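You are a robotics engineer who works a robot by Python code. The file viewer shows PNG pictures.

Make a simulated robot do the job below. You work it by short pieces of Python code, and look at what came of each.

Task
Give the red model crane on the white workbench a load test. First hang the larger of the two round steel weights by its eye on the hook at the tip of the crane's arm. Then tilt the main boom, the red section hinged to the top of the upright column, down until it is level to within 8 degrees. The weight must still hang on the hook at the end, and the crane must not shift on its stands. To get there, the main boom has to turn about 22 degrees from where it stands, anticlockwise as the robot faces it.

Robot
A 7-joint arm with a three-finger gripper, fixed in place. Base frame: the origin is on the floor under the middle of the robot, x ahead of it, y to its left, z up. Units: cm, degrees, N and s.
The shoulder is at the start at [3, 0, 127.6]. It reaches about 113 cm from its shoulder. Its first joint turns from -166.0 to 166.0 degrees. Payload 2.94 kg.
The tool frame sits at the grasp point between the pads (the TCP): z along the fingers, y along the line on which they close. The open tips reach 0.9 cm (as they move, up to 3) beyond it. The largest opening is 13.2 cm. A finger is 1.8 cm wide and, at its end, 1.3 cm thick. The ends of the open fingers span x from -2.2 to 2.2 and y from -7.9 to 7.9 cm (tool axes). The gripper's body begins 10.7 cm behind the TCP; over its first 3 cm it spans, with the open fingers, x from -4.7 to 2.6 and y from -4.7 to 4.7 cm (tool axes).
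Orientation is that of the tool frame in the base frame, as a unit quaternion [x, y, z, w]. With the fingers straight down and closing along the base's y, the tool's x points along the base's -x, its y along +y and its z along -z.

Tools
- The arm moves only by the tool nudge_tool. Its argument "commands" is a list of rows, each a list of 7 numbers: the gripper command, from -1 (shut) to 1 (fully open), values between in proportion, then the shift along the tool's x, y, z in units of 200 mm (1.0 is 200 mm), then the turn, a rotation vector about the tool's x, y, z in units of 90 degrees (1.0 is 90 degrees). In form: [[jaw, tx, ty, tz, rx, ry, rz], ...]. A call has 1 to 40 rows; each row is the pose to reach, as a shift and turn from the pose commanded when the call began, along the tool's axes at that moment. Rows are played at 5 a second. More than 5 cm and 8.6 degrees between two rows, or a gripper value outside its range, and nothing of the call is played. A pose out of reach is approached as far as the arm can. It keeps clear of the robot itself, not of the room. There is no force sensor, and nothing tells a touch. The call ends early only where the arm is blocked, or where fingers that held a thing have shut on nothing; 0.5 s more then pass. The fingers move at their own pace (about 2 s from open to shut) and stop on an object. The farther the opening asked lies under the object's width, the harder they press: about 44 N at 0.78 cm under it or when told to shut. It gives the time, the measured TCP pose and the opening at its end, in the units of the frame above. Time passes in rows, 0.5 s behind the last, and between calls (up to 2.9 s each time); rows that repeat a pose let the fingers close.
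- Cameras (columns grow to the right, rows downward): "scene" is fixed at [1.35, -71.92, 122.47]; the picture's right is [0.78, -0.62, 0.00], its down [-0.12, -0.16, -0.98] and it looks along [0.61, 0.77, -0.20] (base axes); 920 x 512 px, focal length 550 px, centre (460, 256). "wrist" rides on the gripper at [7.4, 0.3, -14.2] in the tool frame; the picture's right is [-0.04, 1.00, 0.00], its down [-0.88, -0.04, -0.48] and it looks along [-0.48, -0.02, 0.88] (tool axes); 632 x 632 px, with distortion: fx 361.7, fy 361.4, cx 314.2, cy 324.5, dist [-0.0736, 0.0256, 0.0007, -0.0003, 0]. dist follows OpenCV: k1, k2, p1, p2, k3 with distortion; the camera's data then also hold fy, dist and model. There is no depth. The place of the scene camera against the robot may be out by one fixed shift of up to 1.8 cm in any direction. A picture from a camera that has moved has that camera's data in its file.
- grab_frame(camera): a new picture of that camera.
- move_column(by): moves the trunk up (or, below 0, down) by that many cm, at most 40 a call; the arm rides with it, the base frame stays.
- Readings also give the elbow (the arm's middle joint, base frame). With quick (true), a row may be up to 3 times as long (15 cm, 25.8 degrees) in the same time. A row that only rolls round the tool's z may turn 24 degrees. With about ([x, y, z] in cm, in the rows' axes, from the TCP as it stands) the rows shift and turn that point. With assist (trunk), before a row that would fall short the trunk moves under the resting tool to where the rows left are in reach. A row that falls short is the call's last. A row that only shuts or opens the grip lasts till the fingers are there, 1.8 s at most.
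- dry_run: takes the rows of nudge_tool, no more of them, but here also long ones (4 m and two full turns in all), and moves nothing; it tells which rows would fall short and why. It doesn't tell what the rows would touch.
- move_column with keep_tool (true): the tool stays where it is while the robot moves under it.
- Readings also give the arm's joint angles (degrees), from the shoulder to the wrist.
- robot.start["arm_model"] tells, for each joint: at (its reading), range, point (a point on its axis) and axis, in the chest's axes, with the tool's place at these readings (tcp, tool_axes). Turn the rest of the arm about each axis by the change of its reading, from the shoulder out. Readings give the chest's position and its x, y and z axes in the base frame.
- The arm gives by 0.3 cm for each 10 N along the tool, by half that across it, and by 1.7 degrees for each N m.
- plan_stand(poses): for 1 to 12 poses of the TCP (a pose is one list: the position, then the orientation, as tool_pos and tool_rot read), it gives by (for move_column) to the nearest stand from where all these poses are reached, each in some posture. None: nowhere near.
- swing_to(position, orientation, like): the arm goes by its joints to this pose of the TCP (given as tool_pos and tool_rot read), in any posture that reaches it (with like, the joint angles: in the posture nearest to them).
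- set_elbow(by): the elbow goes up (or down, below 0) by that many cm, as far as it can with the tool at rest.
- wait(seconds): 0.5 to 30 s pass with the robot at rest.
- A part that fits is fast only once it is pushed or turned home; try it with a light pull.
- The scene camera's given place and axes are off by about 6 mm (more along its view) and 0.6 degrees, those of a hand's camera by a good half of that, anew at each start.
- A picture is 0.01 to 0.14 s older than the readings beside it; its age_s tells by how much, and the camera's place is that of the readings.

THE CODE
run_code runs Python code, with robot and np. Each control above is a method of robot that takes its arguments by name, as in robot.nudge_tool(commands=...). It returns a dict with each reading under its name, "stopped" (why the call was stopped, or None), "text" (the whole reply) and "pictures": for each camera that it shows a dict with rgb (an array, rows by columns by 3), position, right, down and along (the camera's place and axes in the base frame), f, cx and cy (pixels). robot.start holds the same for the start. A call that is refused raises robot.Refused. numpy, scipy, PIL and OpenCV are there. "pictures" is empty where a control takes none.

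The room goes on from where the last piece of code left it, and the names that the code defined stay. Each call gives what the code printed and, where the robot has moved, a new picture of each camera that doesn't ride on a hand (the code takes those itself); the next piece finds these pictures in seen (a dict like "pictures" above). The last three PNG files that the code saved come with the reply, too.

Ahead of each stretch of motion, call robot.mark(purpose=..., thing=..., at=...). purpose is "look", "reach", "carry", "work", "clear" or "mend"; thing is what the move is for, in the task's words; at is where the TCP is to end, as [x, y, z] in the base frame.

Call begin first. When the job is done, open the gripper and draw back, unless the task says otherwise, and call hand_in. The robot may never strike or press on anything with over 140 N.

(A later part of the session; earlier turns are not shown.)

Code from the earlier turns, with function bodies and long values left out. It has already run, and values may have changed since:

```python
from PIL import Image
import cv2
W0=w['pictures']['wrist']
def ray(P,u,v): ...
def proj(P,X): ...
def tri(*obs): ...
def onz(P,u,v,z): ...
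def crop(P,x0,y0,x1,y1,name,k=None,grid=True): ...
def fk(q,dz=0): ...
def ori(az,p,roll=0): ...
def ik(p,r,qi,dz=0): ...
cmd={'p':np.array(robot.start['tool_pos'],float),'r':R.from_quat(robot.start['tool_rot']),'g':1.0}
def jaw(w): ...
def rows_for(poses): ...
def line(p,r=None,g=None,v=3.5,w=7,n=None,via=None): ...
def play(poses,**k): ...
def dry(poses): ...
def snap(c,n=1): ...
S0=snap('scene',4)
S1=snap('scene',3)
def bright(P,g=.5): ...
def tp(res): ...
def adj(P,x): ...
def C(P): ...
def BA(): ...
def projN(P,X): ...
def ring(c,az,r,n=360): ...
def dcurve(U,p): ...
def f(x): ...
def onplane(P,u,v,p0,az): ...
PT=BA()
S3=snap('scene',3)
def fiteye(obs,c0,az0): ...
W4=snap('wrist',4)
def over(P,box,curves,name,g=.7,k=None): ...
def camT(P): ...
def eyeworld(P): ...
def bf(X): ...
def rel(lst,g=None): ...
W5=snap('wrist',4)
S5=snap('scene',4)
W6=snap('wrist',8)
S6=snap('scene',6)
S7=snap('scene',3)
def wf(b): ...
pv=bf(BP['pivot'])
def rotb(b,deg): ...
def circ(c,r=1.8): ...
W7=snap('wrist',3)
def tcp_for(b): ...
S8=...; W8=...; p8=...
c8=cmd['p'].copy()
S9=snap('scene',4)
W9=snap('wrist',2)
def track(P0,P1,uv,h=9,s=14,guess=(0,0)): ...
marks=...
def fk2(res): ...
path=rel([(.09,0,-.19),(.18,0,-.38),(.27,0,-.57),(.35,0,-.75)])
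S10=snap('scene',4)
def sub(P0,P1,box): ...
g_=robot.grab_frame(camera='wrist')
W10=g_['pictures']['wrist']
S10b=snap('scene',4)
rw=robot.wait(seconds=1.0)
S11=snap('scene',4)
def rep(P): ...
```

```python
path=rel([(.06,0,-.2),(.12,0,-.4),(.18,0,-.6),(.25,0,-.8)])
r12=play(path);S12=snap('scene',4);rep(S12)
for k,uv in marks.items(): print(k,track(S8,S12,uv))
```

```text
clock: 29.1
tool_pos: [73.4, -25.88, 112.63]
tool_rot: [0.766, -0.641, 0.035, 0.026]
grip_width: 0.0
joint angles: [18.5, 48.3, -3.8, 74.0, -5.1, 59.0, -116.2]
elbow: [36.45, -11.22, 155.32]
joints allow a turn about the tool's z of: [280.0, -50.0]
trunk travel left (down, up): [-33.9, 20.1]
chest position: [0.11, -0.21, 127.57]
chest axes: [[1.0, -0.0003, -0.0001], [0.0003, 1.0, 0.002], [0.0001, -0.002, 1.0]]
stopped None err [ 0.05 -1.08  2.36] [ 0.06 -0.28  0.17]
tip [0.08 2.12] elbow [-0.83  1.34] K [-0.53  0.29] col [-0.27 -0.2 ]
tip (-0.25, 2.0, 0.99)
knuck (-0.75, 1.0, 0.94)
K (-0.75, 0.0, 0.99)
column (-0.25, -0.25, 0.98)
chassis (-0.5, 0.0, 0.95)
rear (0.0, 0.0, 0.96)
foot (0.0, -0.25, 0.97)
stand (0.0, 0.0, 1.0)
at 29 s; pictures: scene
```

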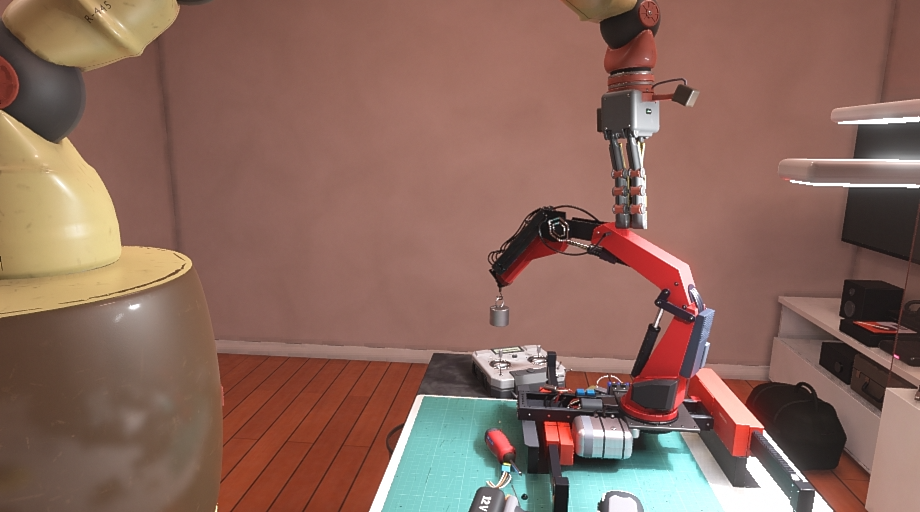

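```python
path=line(c8,n=6)
robot.mark(purpose='clear',thing='main boom',at=[float(v) for v in p8])
r13=play(path);S13=snap('scene',4);rep(S13)
for k,uv in marks.items(): print(k,track(S8,S13,uv))
def rot90(P,box,name,k):
    x0,y0,x1,y1=box;im=np.rot90(P['rgb'][y0:y1,x0:x1]).copy();Image.fromarray(cv2.resize(im,None,fx=k,fy=k,interpolation=cv2.INTER_LANCZOS4)).save(name)
rot90(bright(W6,1.5),(25,265,230,455),'a.png',6);rot90(bright(W5,1.5),(130,345,200,430),'b.png',14);rot90(bright(W7,1.5),(55,225,240,400),'c.png',6)
```

```text
clock: 31.5
tool_pos: [73.41, -25.87, 114.15]
tool_rot: [0.765, -0.642, 0.032, 0.029]
grip_width: 0.0
joint angles: [18.8, 46.5, -3.9, 74.4, -5.0, 60.4, -116.4]
elbow: [35.46, -11.36, 156.67]
joints allow a turn about the tool's z of: [280.0, -50.0]
trunk travel left (down, up): [-33.9, 20.1]
chest position: [0.77, -0.18, 127.41]
chest axes: [[1.0, 0.0, -0.0061], [0.0, 1.0, 0.001], [0.0061, -0.001, 1.0]]
stopped None err [-0.12 -0.03 -0.02] [ 0.02  0.19 -0.02]
tip [0.15 2.08] elbow [-0.78  1.35] K [-0.47  0.33] col [-0.25 -0.17]
tip (0.0, 2.0, 0.99)
knuck (-1.0, 1.0, 0.92)
K (-0.75, 0.0, 0.99)
column (-0.25, 0.0, 0.98)
chassis (-0.25, 0.0, 0.96)
rear (0.0, 0.0, 0.95)
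foot (-0.25, 0.0, 0.97)
stand (0.0, 0.0, 1.0)
at 32 s; pictures: scene, a.png, b.png, c.png
```

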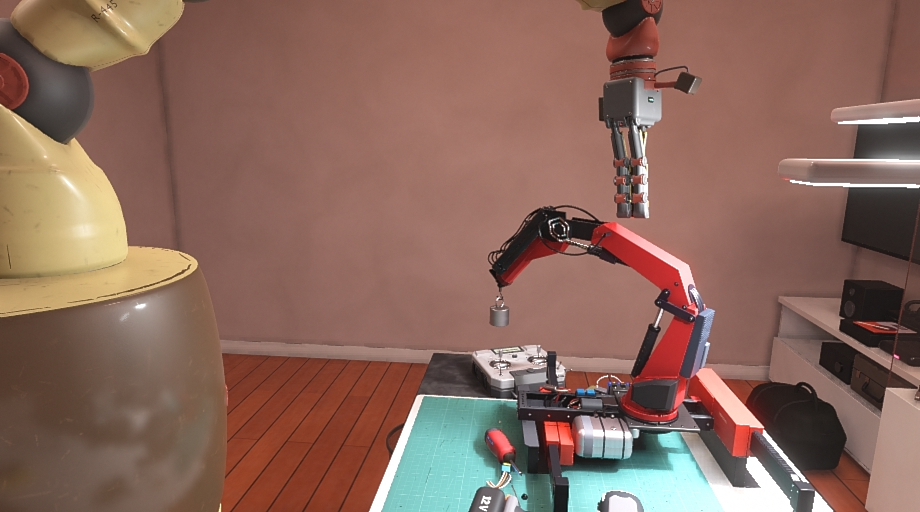

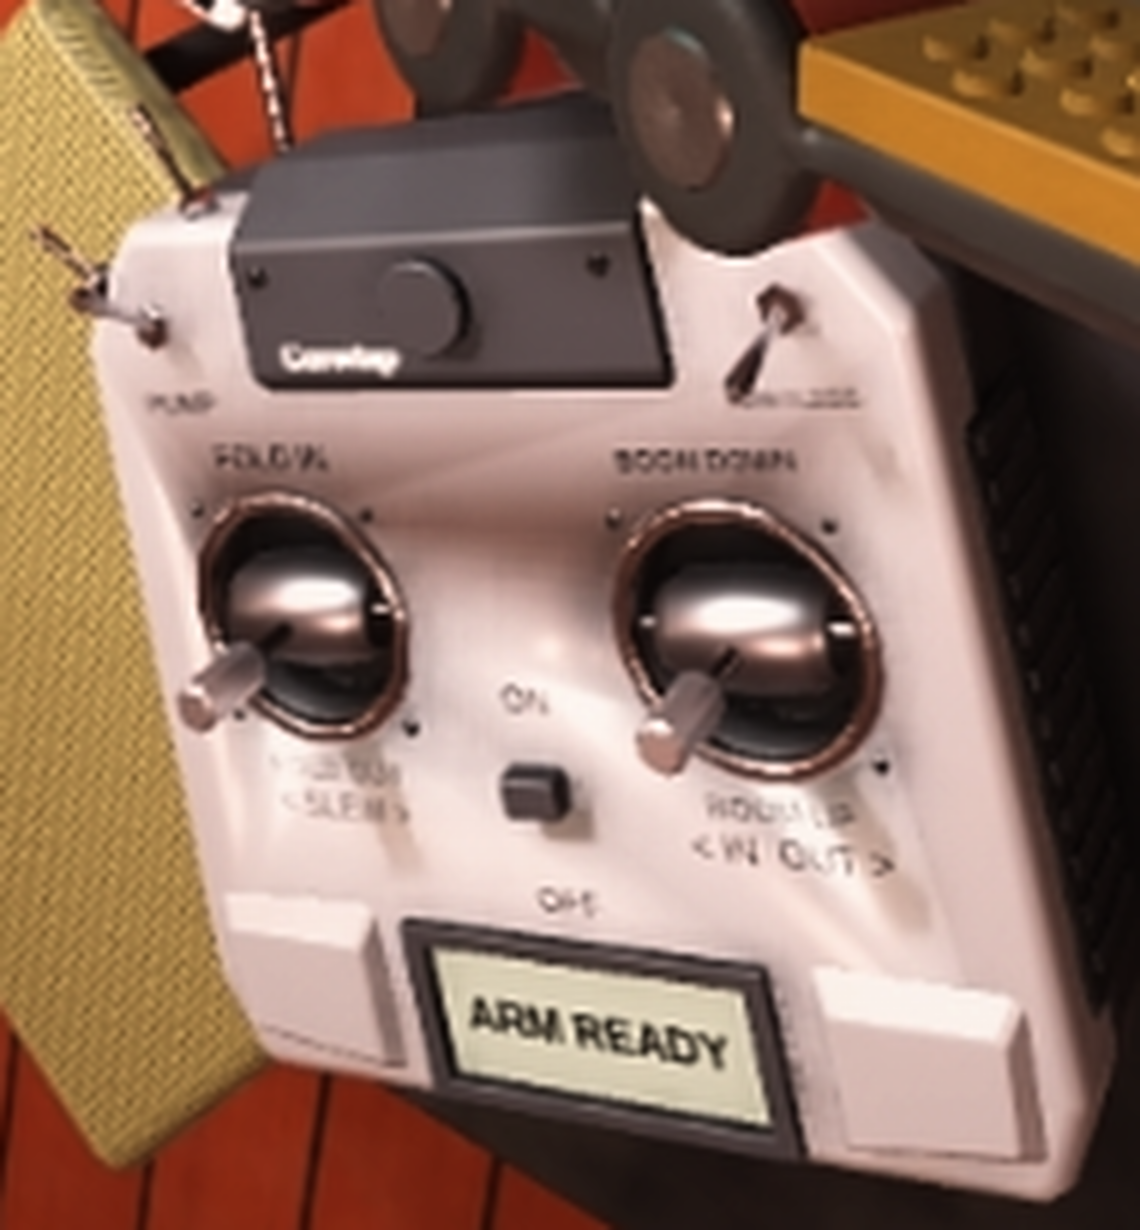

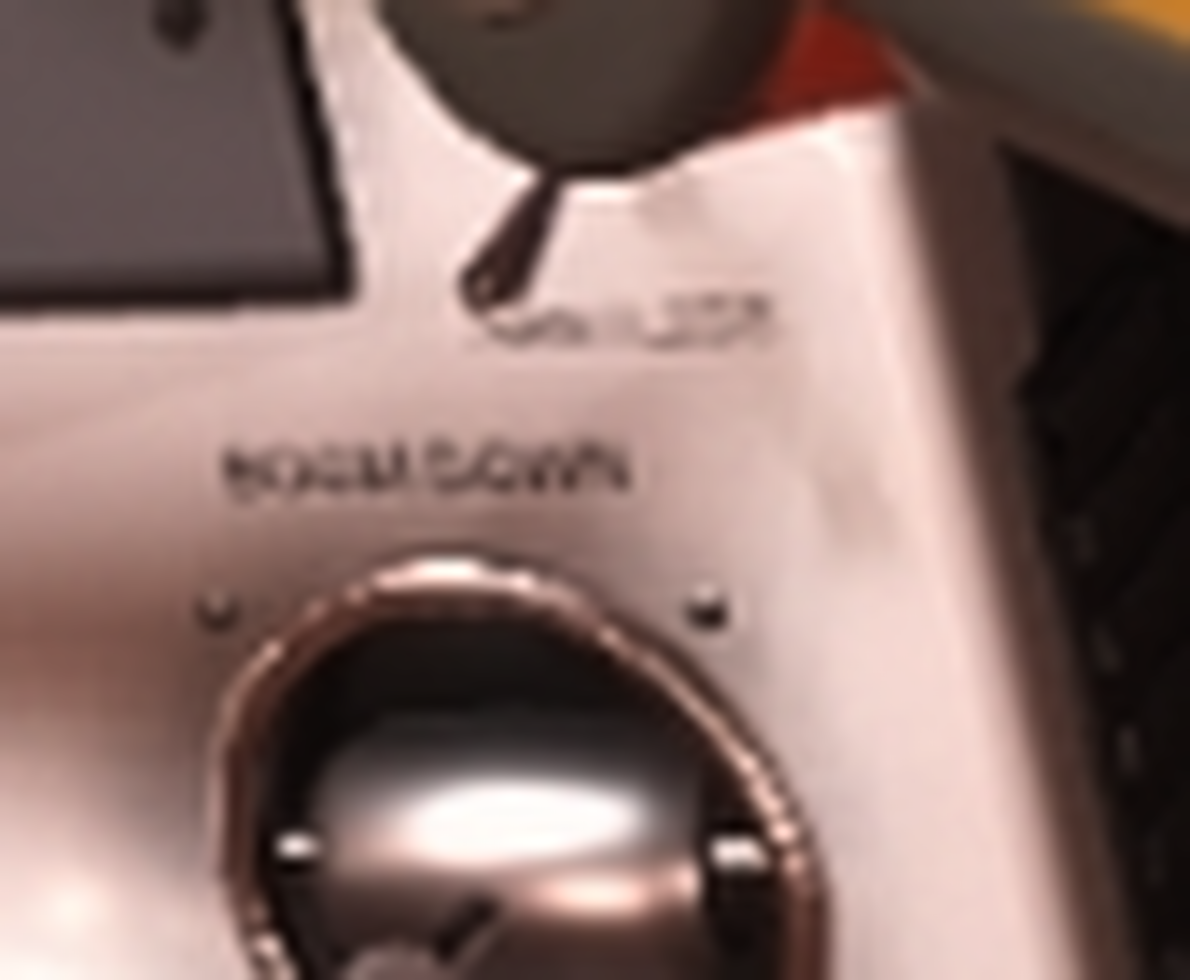

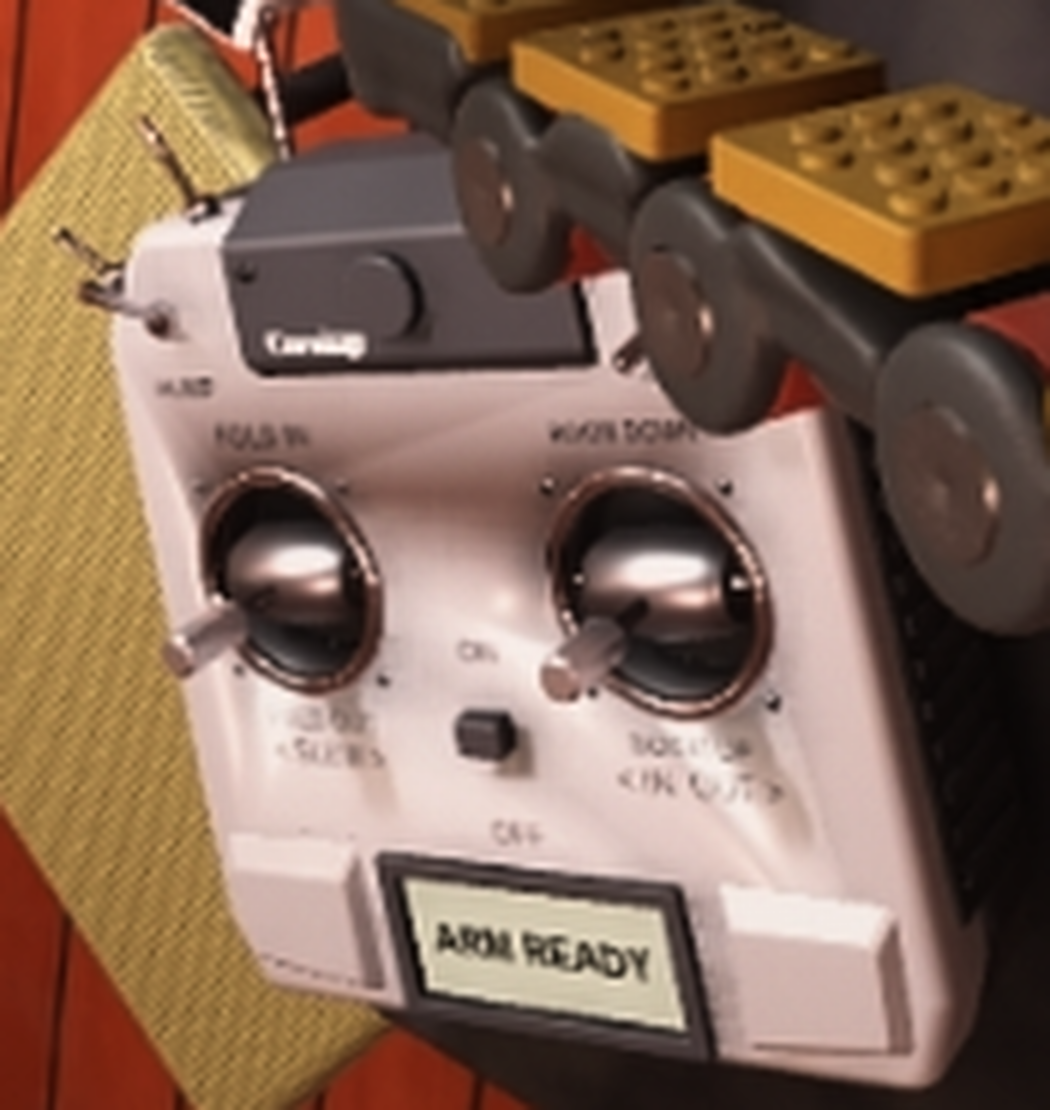

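```python
def tile(items,name):
    ims=[]
    for P,(cx_,cy_),h in items:
        crop(P,cx_-h,cy_-h,cx_+h,cy_+h,'t.png',600//(2*h));ims.append(cv2.resize(np.array(Image.open('t.png')),(600,600)))
    while len(ims)%2: ims.append(ims[-1]*0)
    Image.fromarray(np.vstack([np.hstack(ims[i:i+2]) for i in range(0,len(ims),2)])).save(name)
tile([(W4,(146,368),30),(W6,(122,387),30),(W7,(140,335),30),(W0,(306,302),25)],'a.png')
crop(S13,465,338,575,402,'b.png',12);crop(W0,250,260,360,365,'c.png',11)
```

```text
at 32 s; pictures: a.png, b.png, c.png
```

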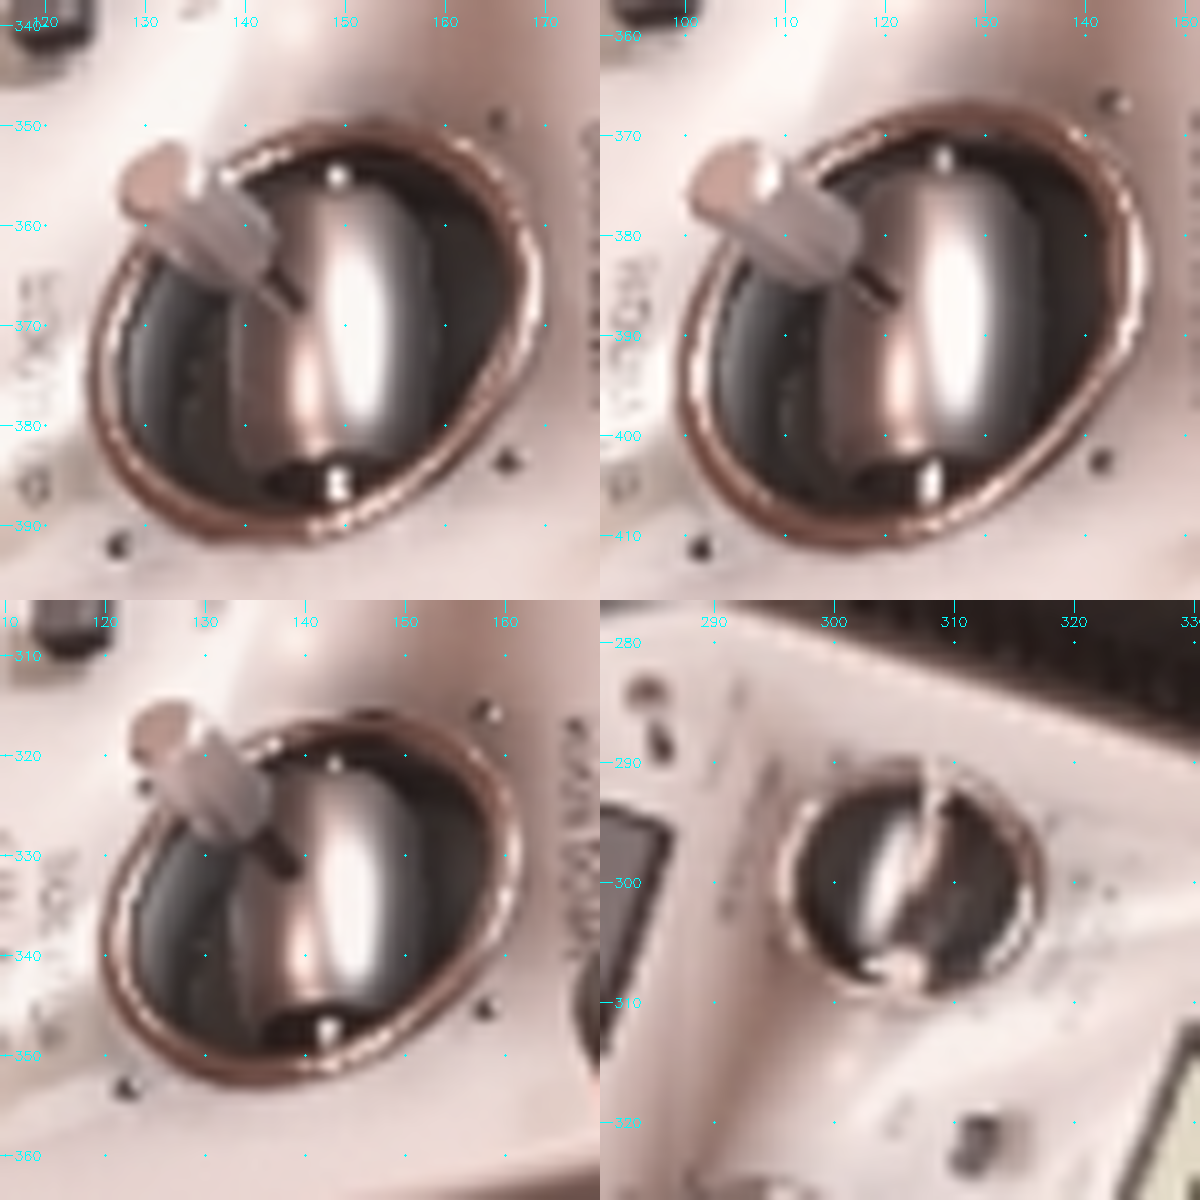

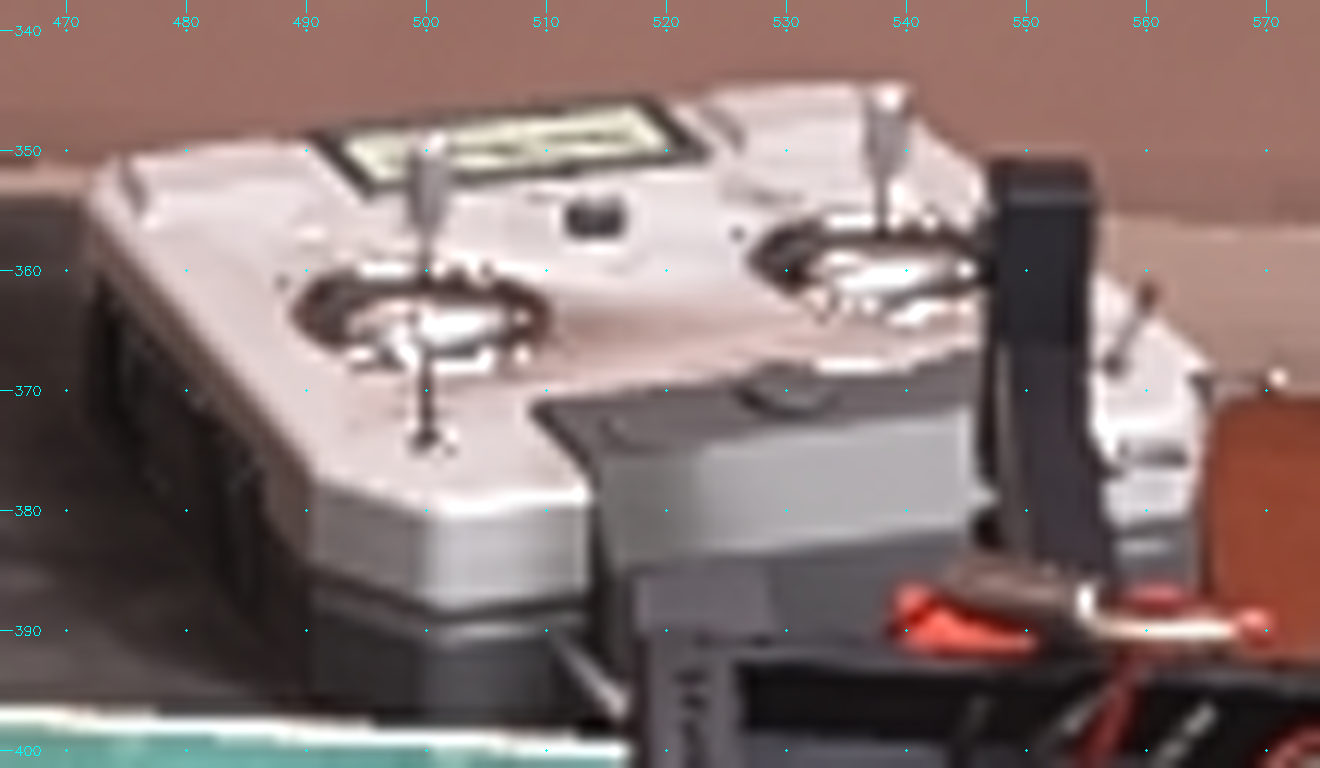

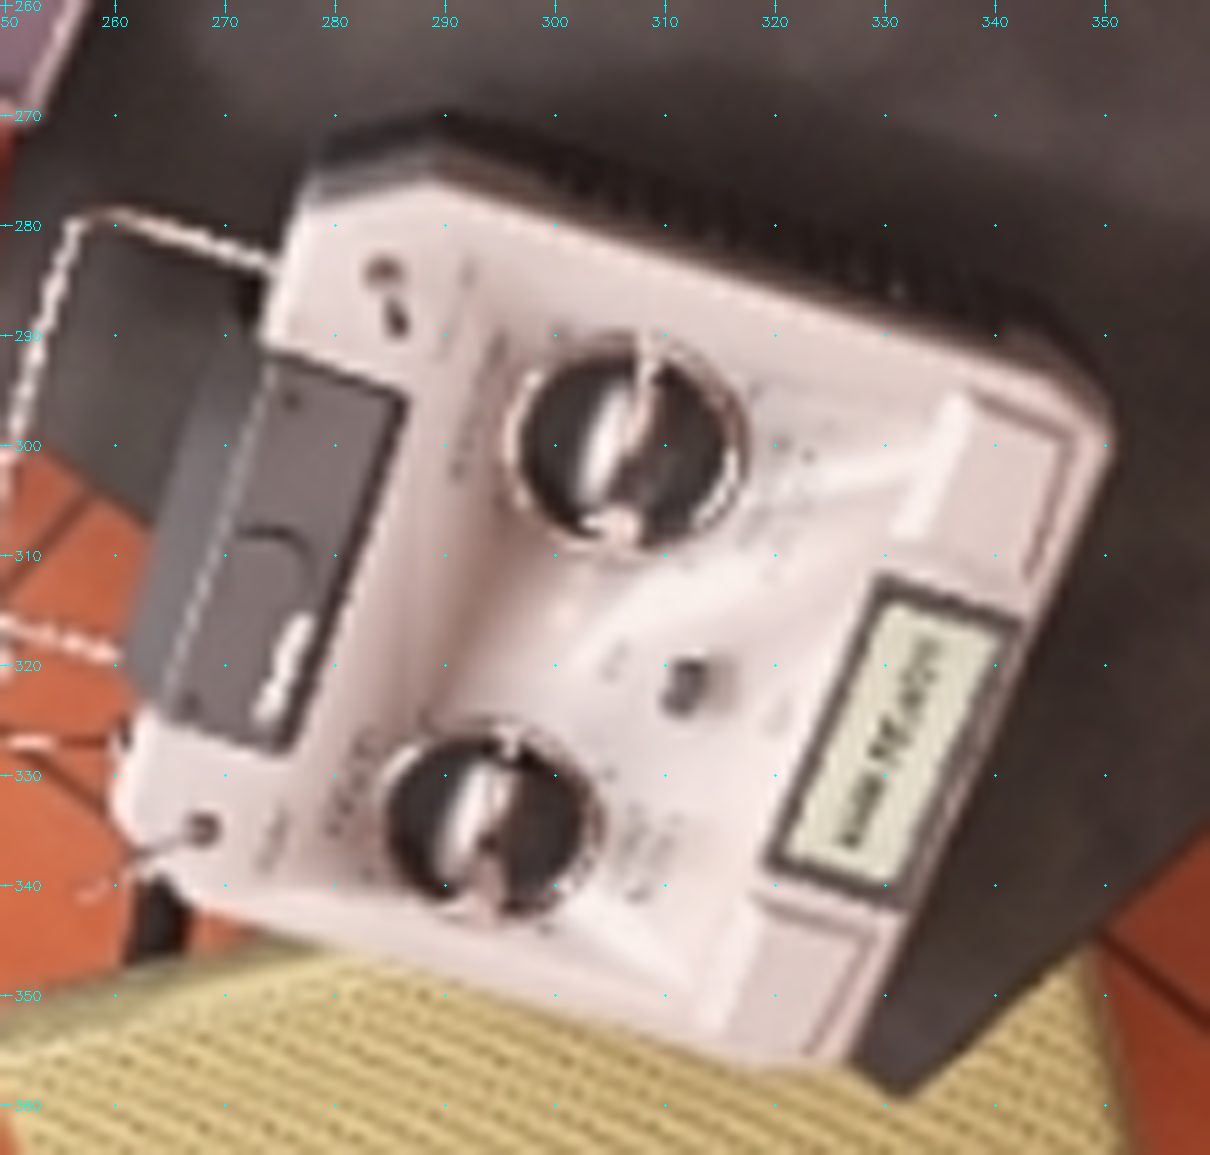

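```python
c4,c6,c7,c0,cs_=C(W4),C(W6),C(W7),C(W0),C(S13)
top=tri((c4,131.7,355.7),(c6,105,374.3),(c7,126.3,318.2),(c0,305.7,307.3),(cs_,500.2,350));print('top',top)
base=tri((c4,147.5,370),(c6,123.2,388.2),(c7,141,334),(c0,306.3,299.8),(cs_,499.8,363.7));print('ring centre',base)
print('root',tri((c4,144.3,367.8),(c6,120,386.7),(c7,138,331.2)))
b2=tri((c4,148.3,299.8),(c0,294,334.3),(cs_,537.5,359));print('other',b2)
s1=tri((c4,165.3,349.6),(c6,142.6,366.8),(c7,158.1,315.8));s2=tri((c4,166.2,383.7),(c6,141.5,402.7),(c7,158,345.4));s3=tri((c4,127.2,392.2),(c6,101.5,411.5),(c7,122,353.3),(cs_,488,361));print(s1,s2,s3)
z=s3[0][2]
az=lambda d:np.degrees(np.arctan2(d[1],d[0]))
print('dir',az(b2[0]-base[0])-90,az(onz(c4,166.2,383.7,z)-onz(c4,127.2,392.2,z)),az(onz(c6,141.5,402.7,z)-onz(c6,101.5,411.5,z)),az(onz(c0,288,275.7,z)-onz(c0,344,293.3,z)),az(onz(c0,294,334.3,z)-onz(c0,306.3,299.8,z))-90)
print('toggle',tri((c0,285.7,288.7),(c6,165,388),(cs_,500,366.5)),'power',tri((c0,311.5,322.5),(c4,120,336),(cs_,514,354.7)))
print('knob dia',np.linalg.norm(onz(c4,127.2,356.5,top[0][2])-onz(c4,136.2,355,top[0][2])))
```

```text
top (array([83.7 , 12.51, 76.6 ]), [0.06, 0.03, 0.2, 0.27, 0.05])
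ring centre (array([83.52, 12.46, 73.3 ]), [0.02, 0.06, 0.18, 0.14, 0.1])
root (array([83.96, 12.68, 73.21]), [0.06, 0.06, 0.01])
other (array([92.27,  8.99, 73.46]), [0.14, 0.11, 0.04])
(array([85.39, 10.02, 72.21]), [0.05, 0.03, 0.03]) (array([81.32, 11.55, 72.49]), [0.03, 0.02, 0.03]) (array([82.3 , 15.16, 73.41]), [0.04, 0.03, 0.13, 0.1])
dir -111.63186239932986 -112.19028889612251 -112.03622694014547 -111.6951094607969 -111.52021926494567
toggle (array([79.86,  8.35, 75.08]), [0.15, 0.09, 0.07]) power (array([89.02, 13.38, 73.96]), [0.16, 0.11, 0.06])
knob dia 0.9080198235721514
at 32 s; pictures: none, as the robot has not moved
```

```python
Rs=ori(-21.8,80);K0=np.array([83.68,12.5,76.6]);err=np.array([-.2,-.15,.12])
Pe=K0-Rs.apply([0,0,1.7]);Pq=Pe+[0,0,2.5]
path=line(Pq-err,Rs,jaw(2.0),v=4.4,w=7,via=[cmd['p']+[7,0,17],Pq+[3,0,32]])
print(len(path));print(np.c_[[np.r_[bf(p+r.apply([0,0,3])),g] for p,r,g in path]])
t=robot.dry_run(commands=rows_for(path+[(Pe,Rs,jaw(2)),(Pe+Rs.apply([0,2.5,0]),Rs,jaw(2))]))['text'];print(t)
q=np.array(r13['joint angles'],float)
for p,r,g in path: q,e_=ik(p,r,q)
print(q,fk(q)[2])
if t.startswith('every'):
    robot.mark(purpose='reach',thing="boom stick of the crane's transmitter",at=[float(v) for v in Pe])
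    r14=play(path);W14=snap('wrist',3);S14=snap('scene',4)
    over(W14,(0,0,632,632),[(K0[None],(0,255,0))],'a.png',1,2);over(W14,(260,240,380,360),[(K0[None],(0,255,0))],'b.png',1);over(S14,(465,305,545,385),[(K0[None],(0,255,0))],'c.png',1)
```

```text
24
[[-24.18  -0.59 111.5   -1.  ]
 [-24.18  -1.   112.41  -0.99]
 [-24.01  -1.73 113.8   -0.99]
 [-23.35  -2.86 115.45  -0.98]
 [-21.88  -4.39 116.89  -0.97]
 [-19.56  -6.13 117.61  -0.95]
 [-16.71  -7.86 117.47  -0.94]
 [-13.58  -9.5  116.58  -0.92]
 [-10.35 -11.02 115.09  -0.9 ]
 [ -7.11 -12.41 113.09  -0.89]
 [ -3.96 -13.66 110.65  -0.87]
 [ -0.97 -14.75 107.86  -0.85]
 [  1.79 -15.68 104.79  -0.83]
 [  4.25 -16.43 101.51  -0.81]
 [  6.38 -17.02  98.11  -0.79]
 [  8.13 -17.44  94.68  -0.78]
 [  9.51 -17.7   91.32  -0.76]
 [ 10.53 -17.83  88.14  -0.74]
 [ 11.24 -17.85  85.23  -0.73]
 [ 11.68 -17.8   82.69  -0.72]
 [ 11.92 -17.72  80.6   -0.71]
 [ 12.04 -17.62  79.03  -0.7 ]
 [ 12.08 -17.55  78.04  -0.7 ]
 [ 12.09 -17.53  77.7   -0.7 ]]
every row is in reach
[ -10.8    78.38    0.7    53.95   -8.59   38.83 -141.08] [[  3.01  -0.07 109.72]
 [  3.    -0.07 127.52]
 [ 24.52   4.04 132.02]
 [ 46.85   8.3  132.18]
 [ 59.12  10.64 126.2 ]
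 [ 79.28  14.49 107.05]
 [ 80.41  14.04 100.15]]
clock: 37.3
tool_pos: [83.44, 12.65, 80.73]
tool_rot: [0.978, -0.188, 0.085, 0.017]
grip_width: 1.92
joint angles: [-10.6, 73.9, 5.7, 54.8, -8.9, 37.1, -140.8]
elbow: [46.63, 8.11, 133.51]
joints allow a turn about the tool's z of: [310.0, -30.0]
trunk travel left (down, up): [-33.9, 20.1]
chest position: [0.85, 0.25, 127.49]
chest axes: [[1.0, 0.0, -0.0072], [0.0, 1.0, -0.0021], [0.0072, 0.0021, 1.0]]
stopped None err [-0.17 -0.11  0.08] [-0.05  0.08  0.03]
at 37 s; pictures: scene, a.png, b.png, c.png
```

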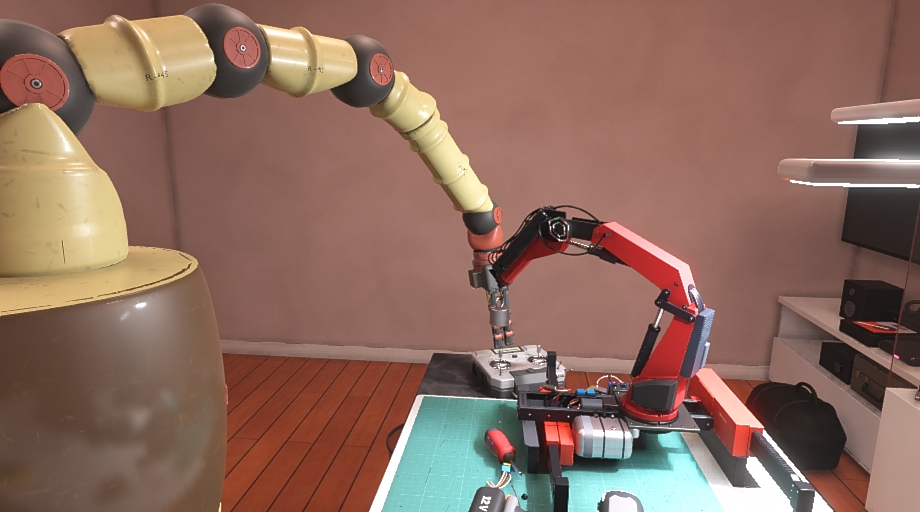

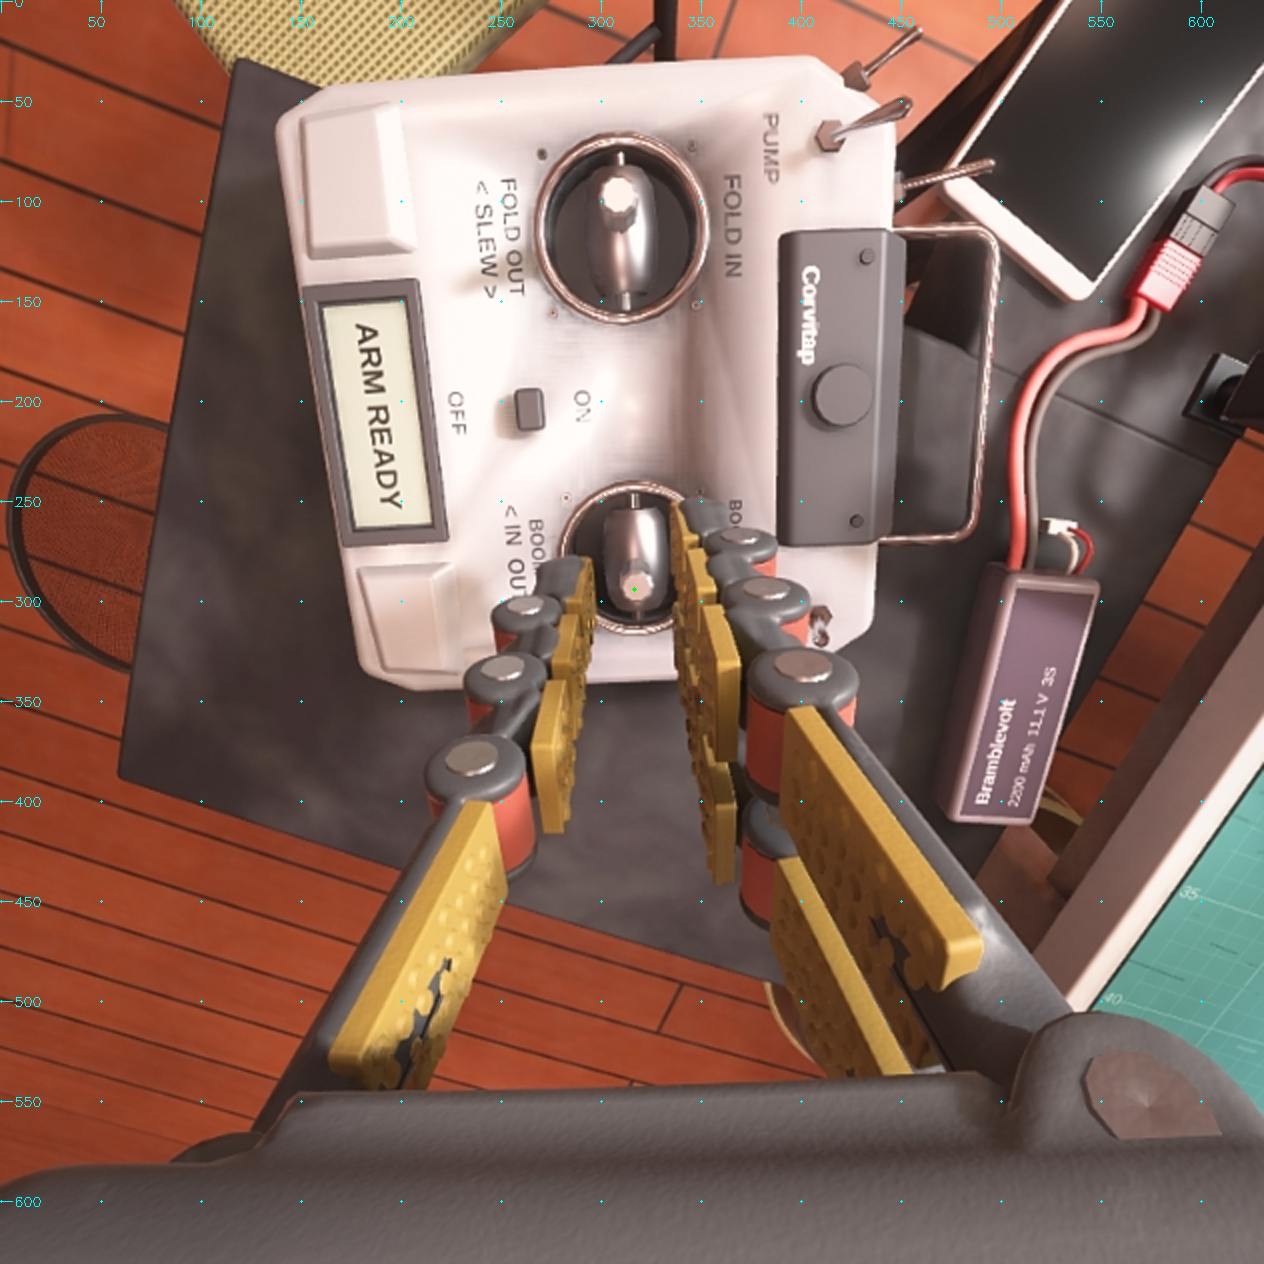

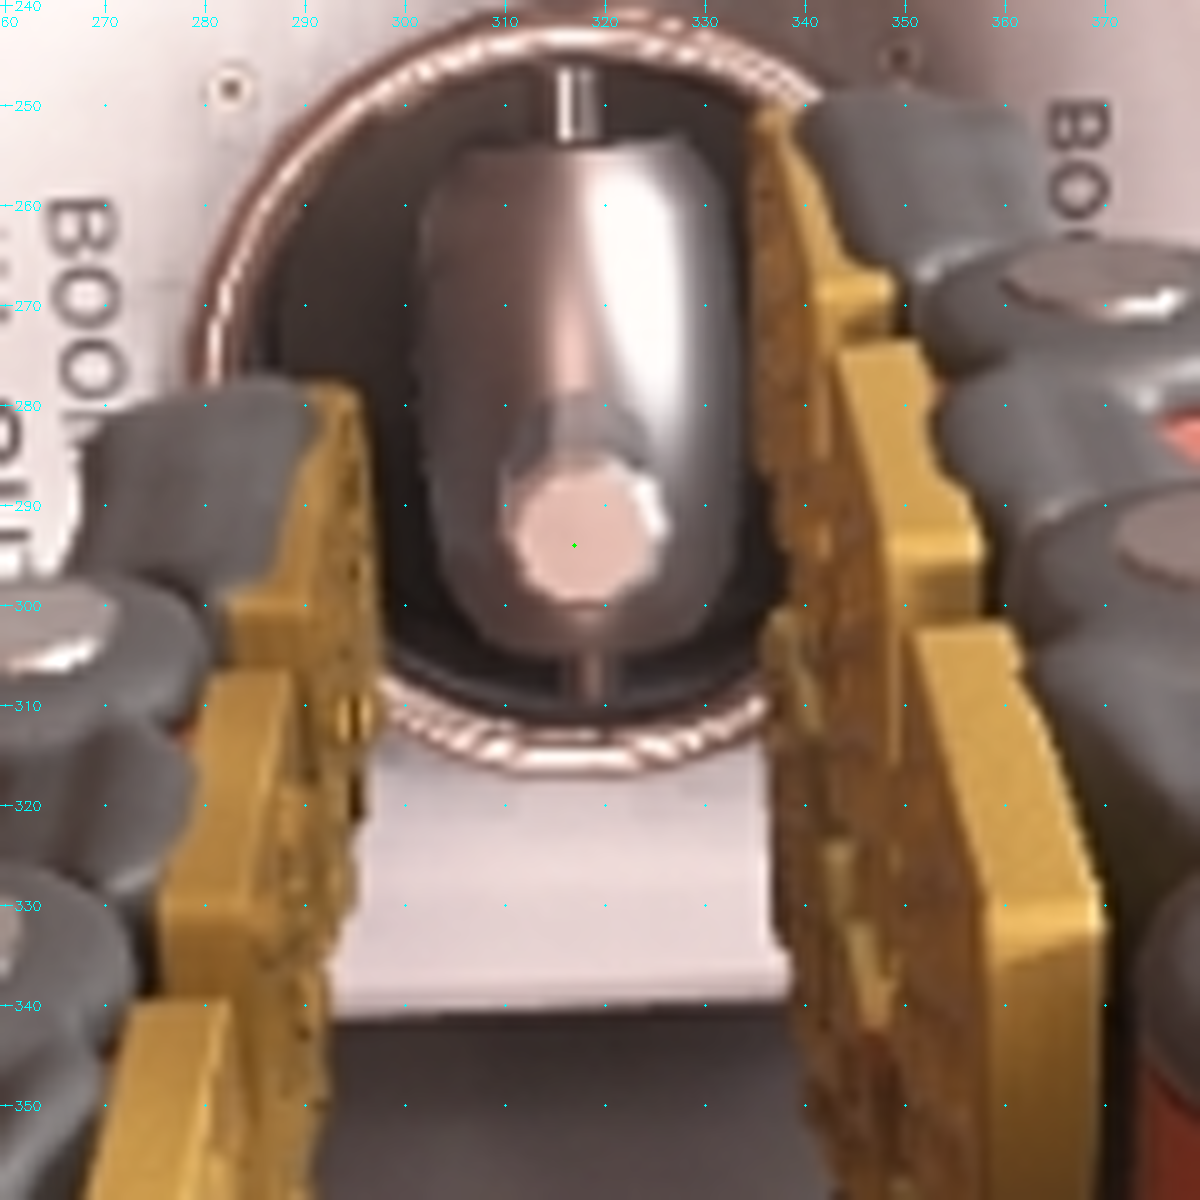

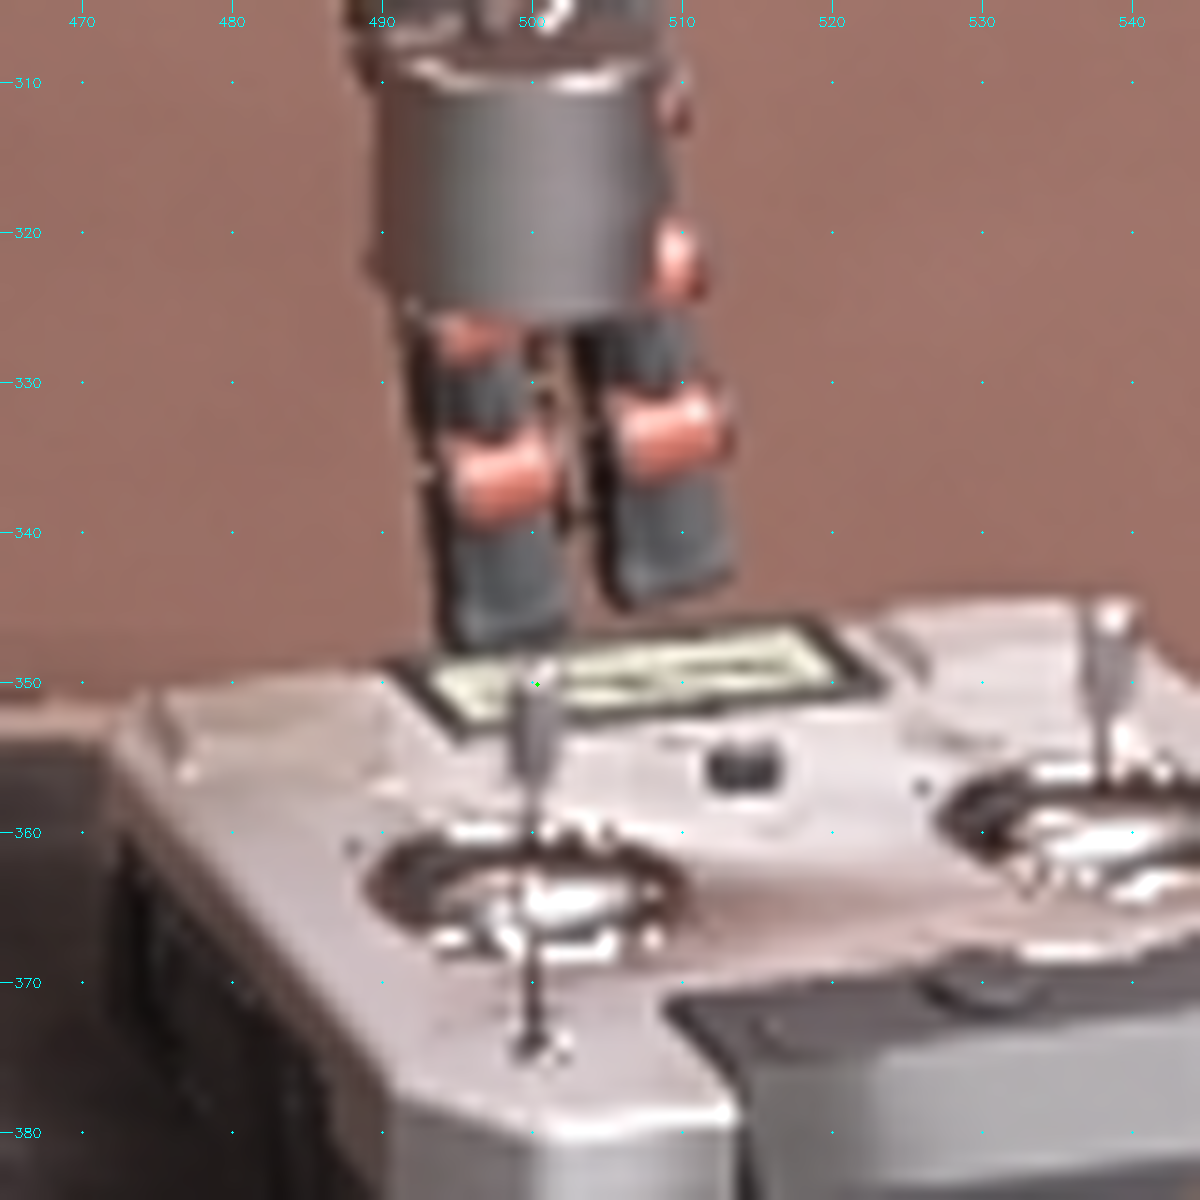

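```python
def red(P):
    im=P['rgb'].astype(np.float32);return cv2.GaussianBlur(((im[...,0]>2.0*im[...,1])&(im[...,0]>90)).astype(np.float32),(3,3),0)
Sc=C(S0);m=np.zeros((512,920),np.uint8)
cv2.fillPoly(m,[np.array([(580,222),(602,225),(677,272),(672,283),(645,300),(580,275)])],1)
vv,uu=np.nonzero(m);refv=red(S0)[vv,uu]
Xb=bf(np.array([onplane(Sc,a_,b_,PT['boomA'],100) for a_,b_ in zip(uu,vv)]))
TH=np.arange(-10,34,.2);UV=[]
for th in TH:
    t=np.radians(th);d=Xb-pv
    Y=np.c_[pv[0]+d[:,0]*np.cos(t)+d[:,2]*np.sin(t),Xb[:,1],pv[2]-d[:,0]*np.sin(t)+d[:,2]*np.cos(t)]
    UV.append(projN(Sc,wf(Y)))
UV=np.array(UV,np.float32);UX,UY=UV[...,0].copy(),UV[...,1].copy()
def boom(P):
    c=((cv2.remap(red(P),UX,UY,cv2.INTER_LINEAR)-refv)**2).mean(1);i=c.argmin();return round(float(TH[i]),1),round(float(c[i]),3)
print([boom(P) for P in (S1,S8,S13,S14)])
yd=Rs.apply([0,1,0]);E0=cmd['p']+[0,0,-2.4]+.08*Rs.apply([1,0,0])
def st(y,z=0): return (E0+y*yd+[0,0,z],Rs,cmd['g'])
path=[st(.03,1.8),st(.1,.9),st(.25,.25),st(.55),st(.95),st(1.25),st(1.25),st(1.25),st(.8),st(.45)]
robot.mark(purpose='work',thing='main boom, by the BOOM DOWN stick',at=[float(v) for v in Pe+1.25*yd])
r15=play(path);W15=snap('wrist',1);S15=snap('scene',2);print(boom(S15))
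crop(W15,150,130,450,400,'a.png');crop(S15,460,180,760,440,'b.png',4)
```

```text
[(-0.0, 0.0), (-0.0, 0.0), (0.8, 0.001), (0.6, 0.001)]
clock: 39.7
tool_pos: [83.35, 12.08, 78.3]
tool_rot: [0.978, -0.188, 0.085, 0.017]
grip_width: 1.92
joint angles: [-10.3, 76.2, 5.9, 53.0, -9.0, 36.3, -141.0]
elbow: [46.63, 8.21, 131.6]
joints allow a turn about the tool's z of: [310.0, -30.0]
trunk travel left (down, up): [-33.9, 20.1]
chest position: [0.86, 0.26, 127.49]
chest axes: [[1.0, -0.0001, -0.0073], [0.0001, 1.0, -0.0022], [0.0073, 0.0022, 1.0]]
stopped None err [-0.16 -0.23  0.03] [-0.05  0.08  0.03]
(4.4, 0.001)
at 40 s; pictures: scene, a.png, b.png
```

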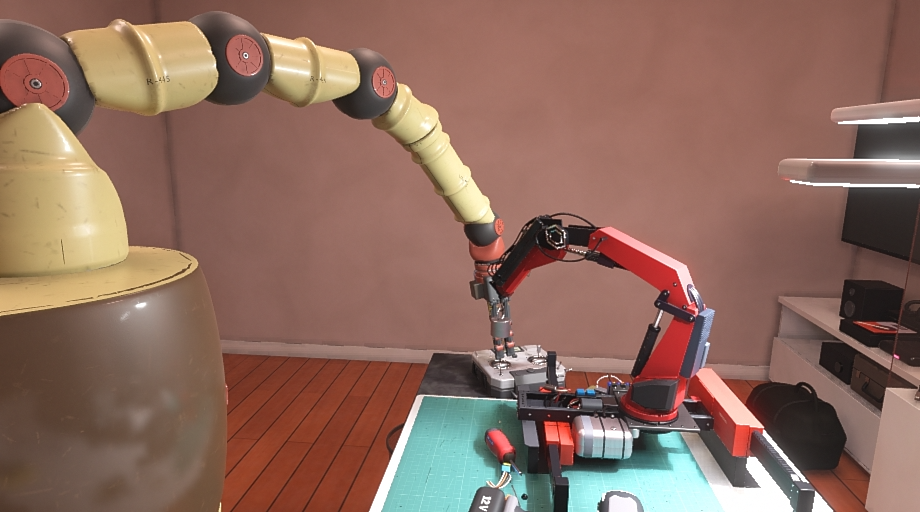

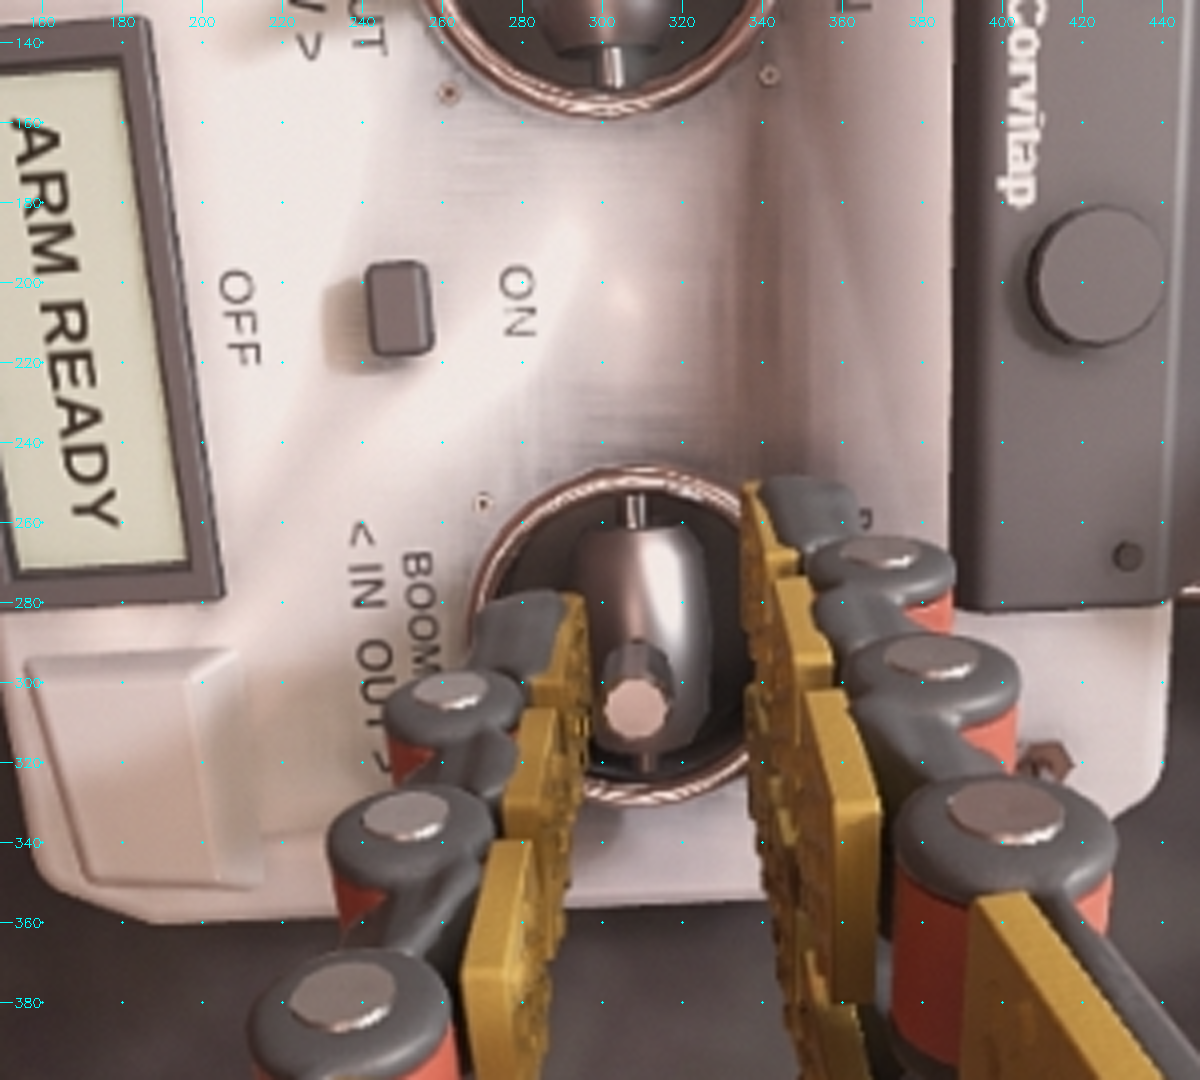

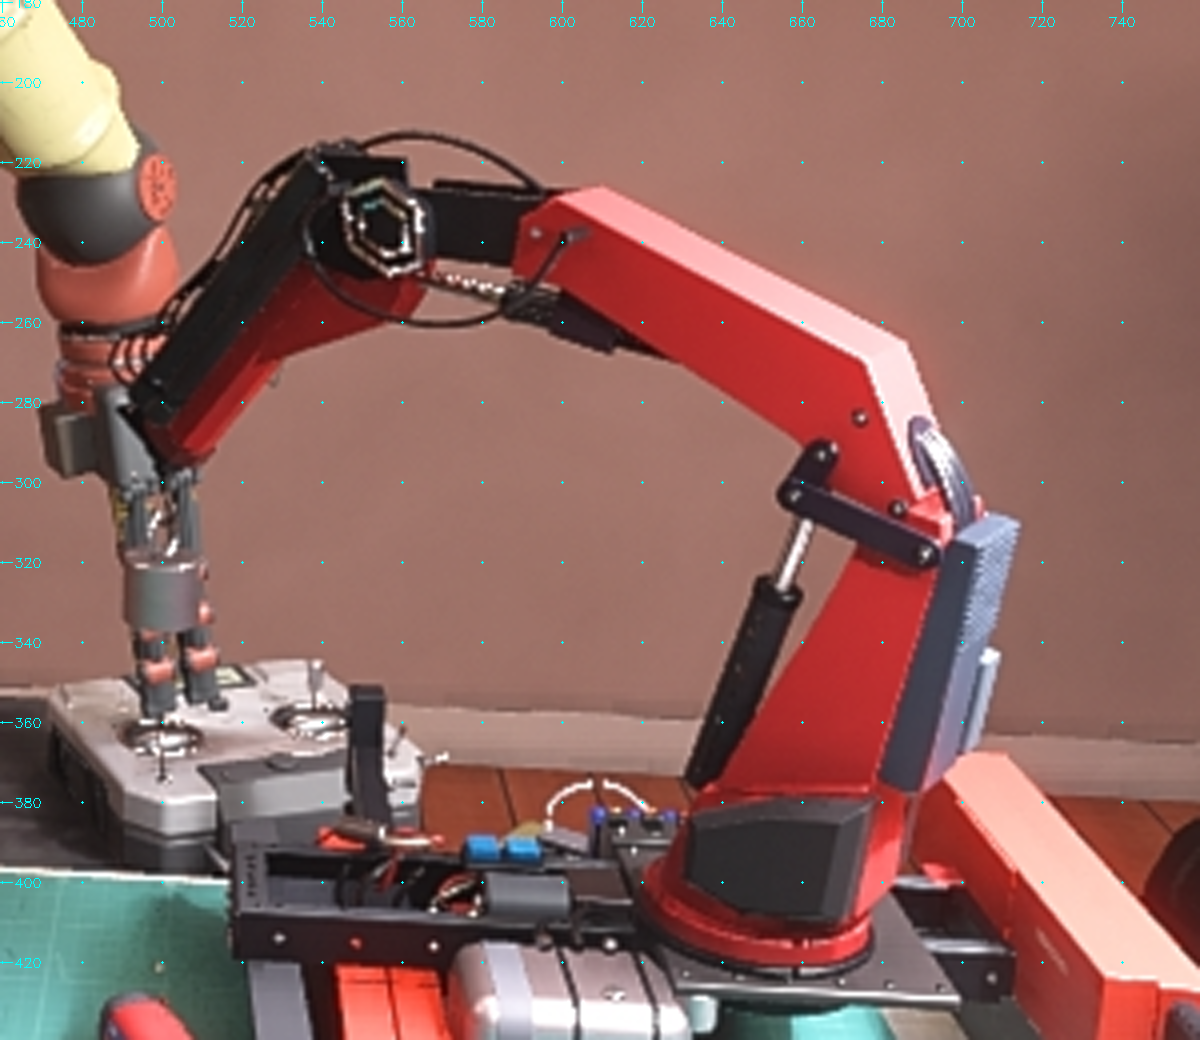

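```python
print(boom(snap('scene')))
path=[st(.95)]+[st(1.25)]*13+[st(.8),st(.45)]
r16=play(path);S16=snap('scene',2);print(boom(S16))
crop(S16,460,220,760,480,'b.png',4);crop(bright(S16,.7),475,325,555,410,'a.png')
```

```text
(4.4, 0.001)
clock: 43.1
tool_pos: [83.32, 12.13, 78.34]
tool_rot: [0.978, -0.188, 0.085, 0.017]
grip_width: 1.92
joint angles: [-10.4, 76.1, 6.0, 53.0, -9.1, 36.4, -140.9]
elbow: [46.74, 8.04, 131.85]
joints allow a turn about the tool's z of: [310.0, -30.0]
trunk travel left (down, up): [-33.9, 20.1]
chest position: [0.86, 0.26, 127.48]
chest axes: [[1.0, -0.0001, -0.0073], [0.0001, 1.0, -0.0022], [0.0073, 0.0022, 1.0]]
stopped None err [-0.19 -0.18  0.07] [-0.05  0.08  0.03]
(19.4, 0.004)
at 43 s; pictures: scene, b.png, a.png
```

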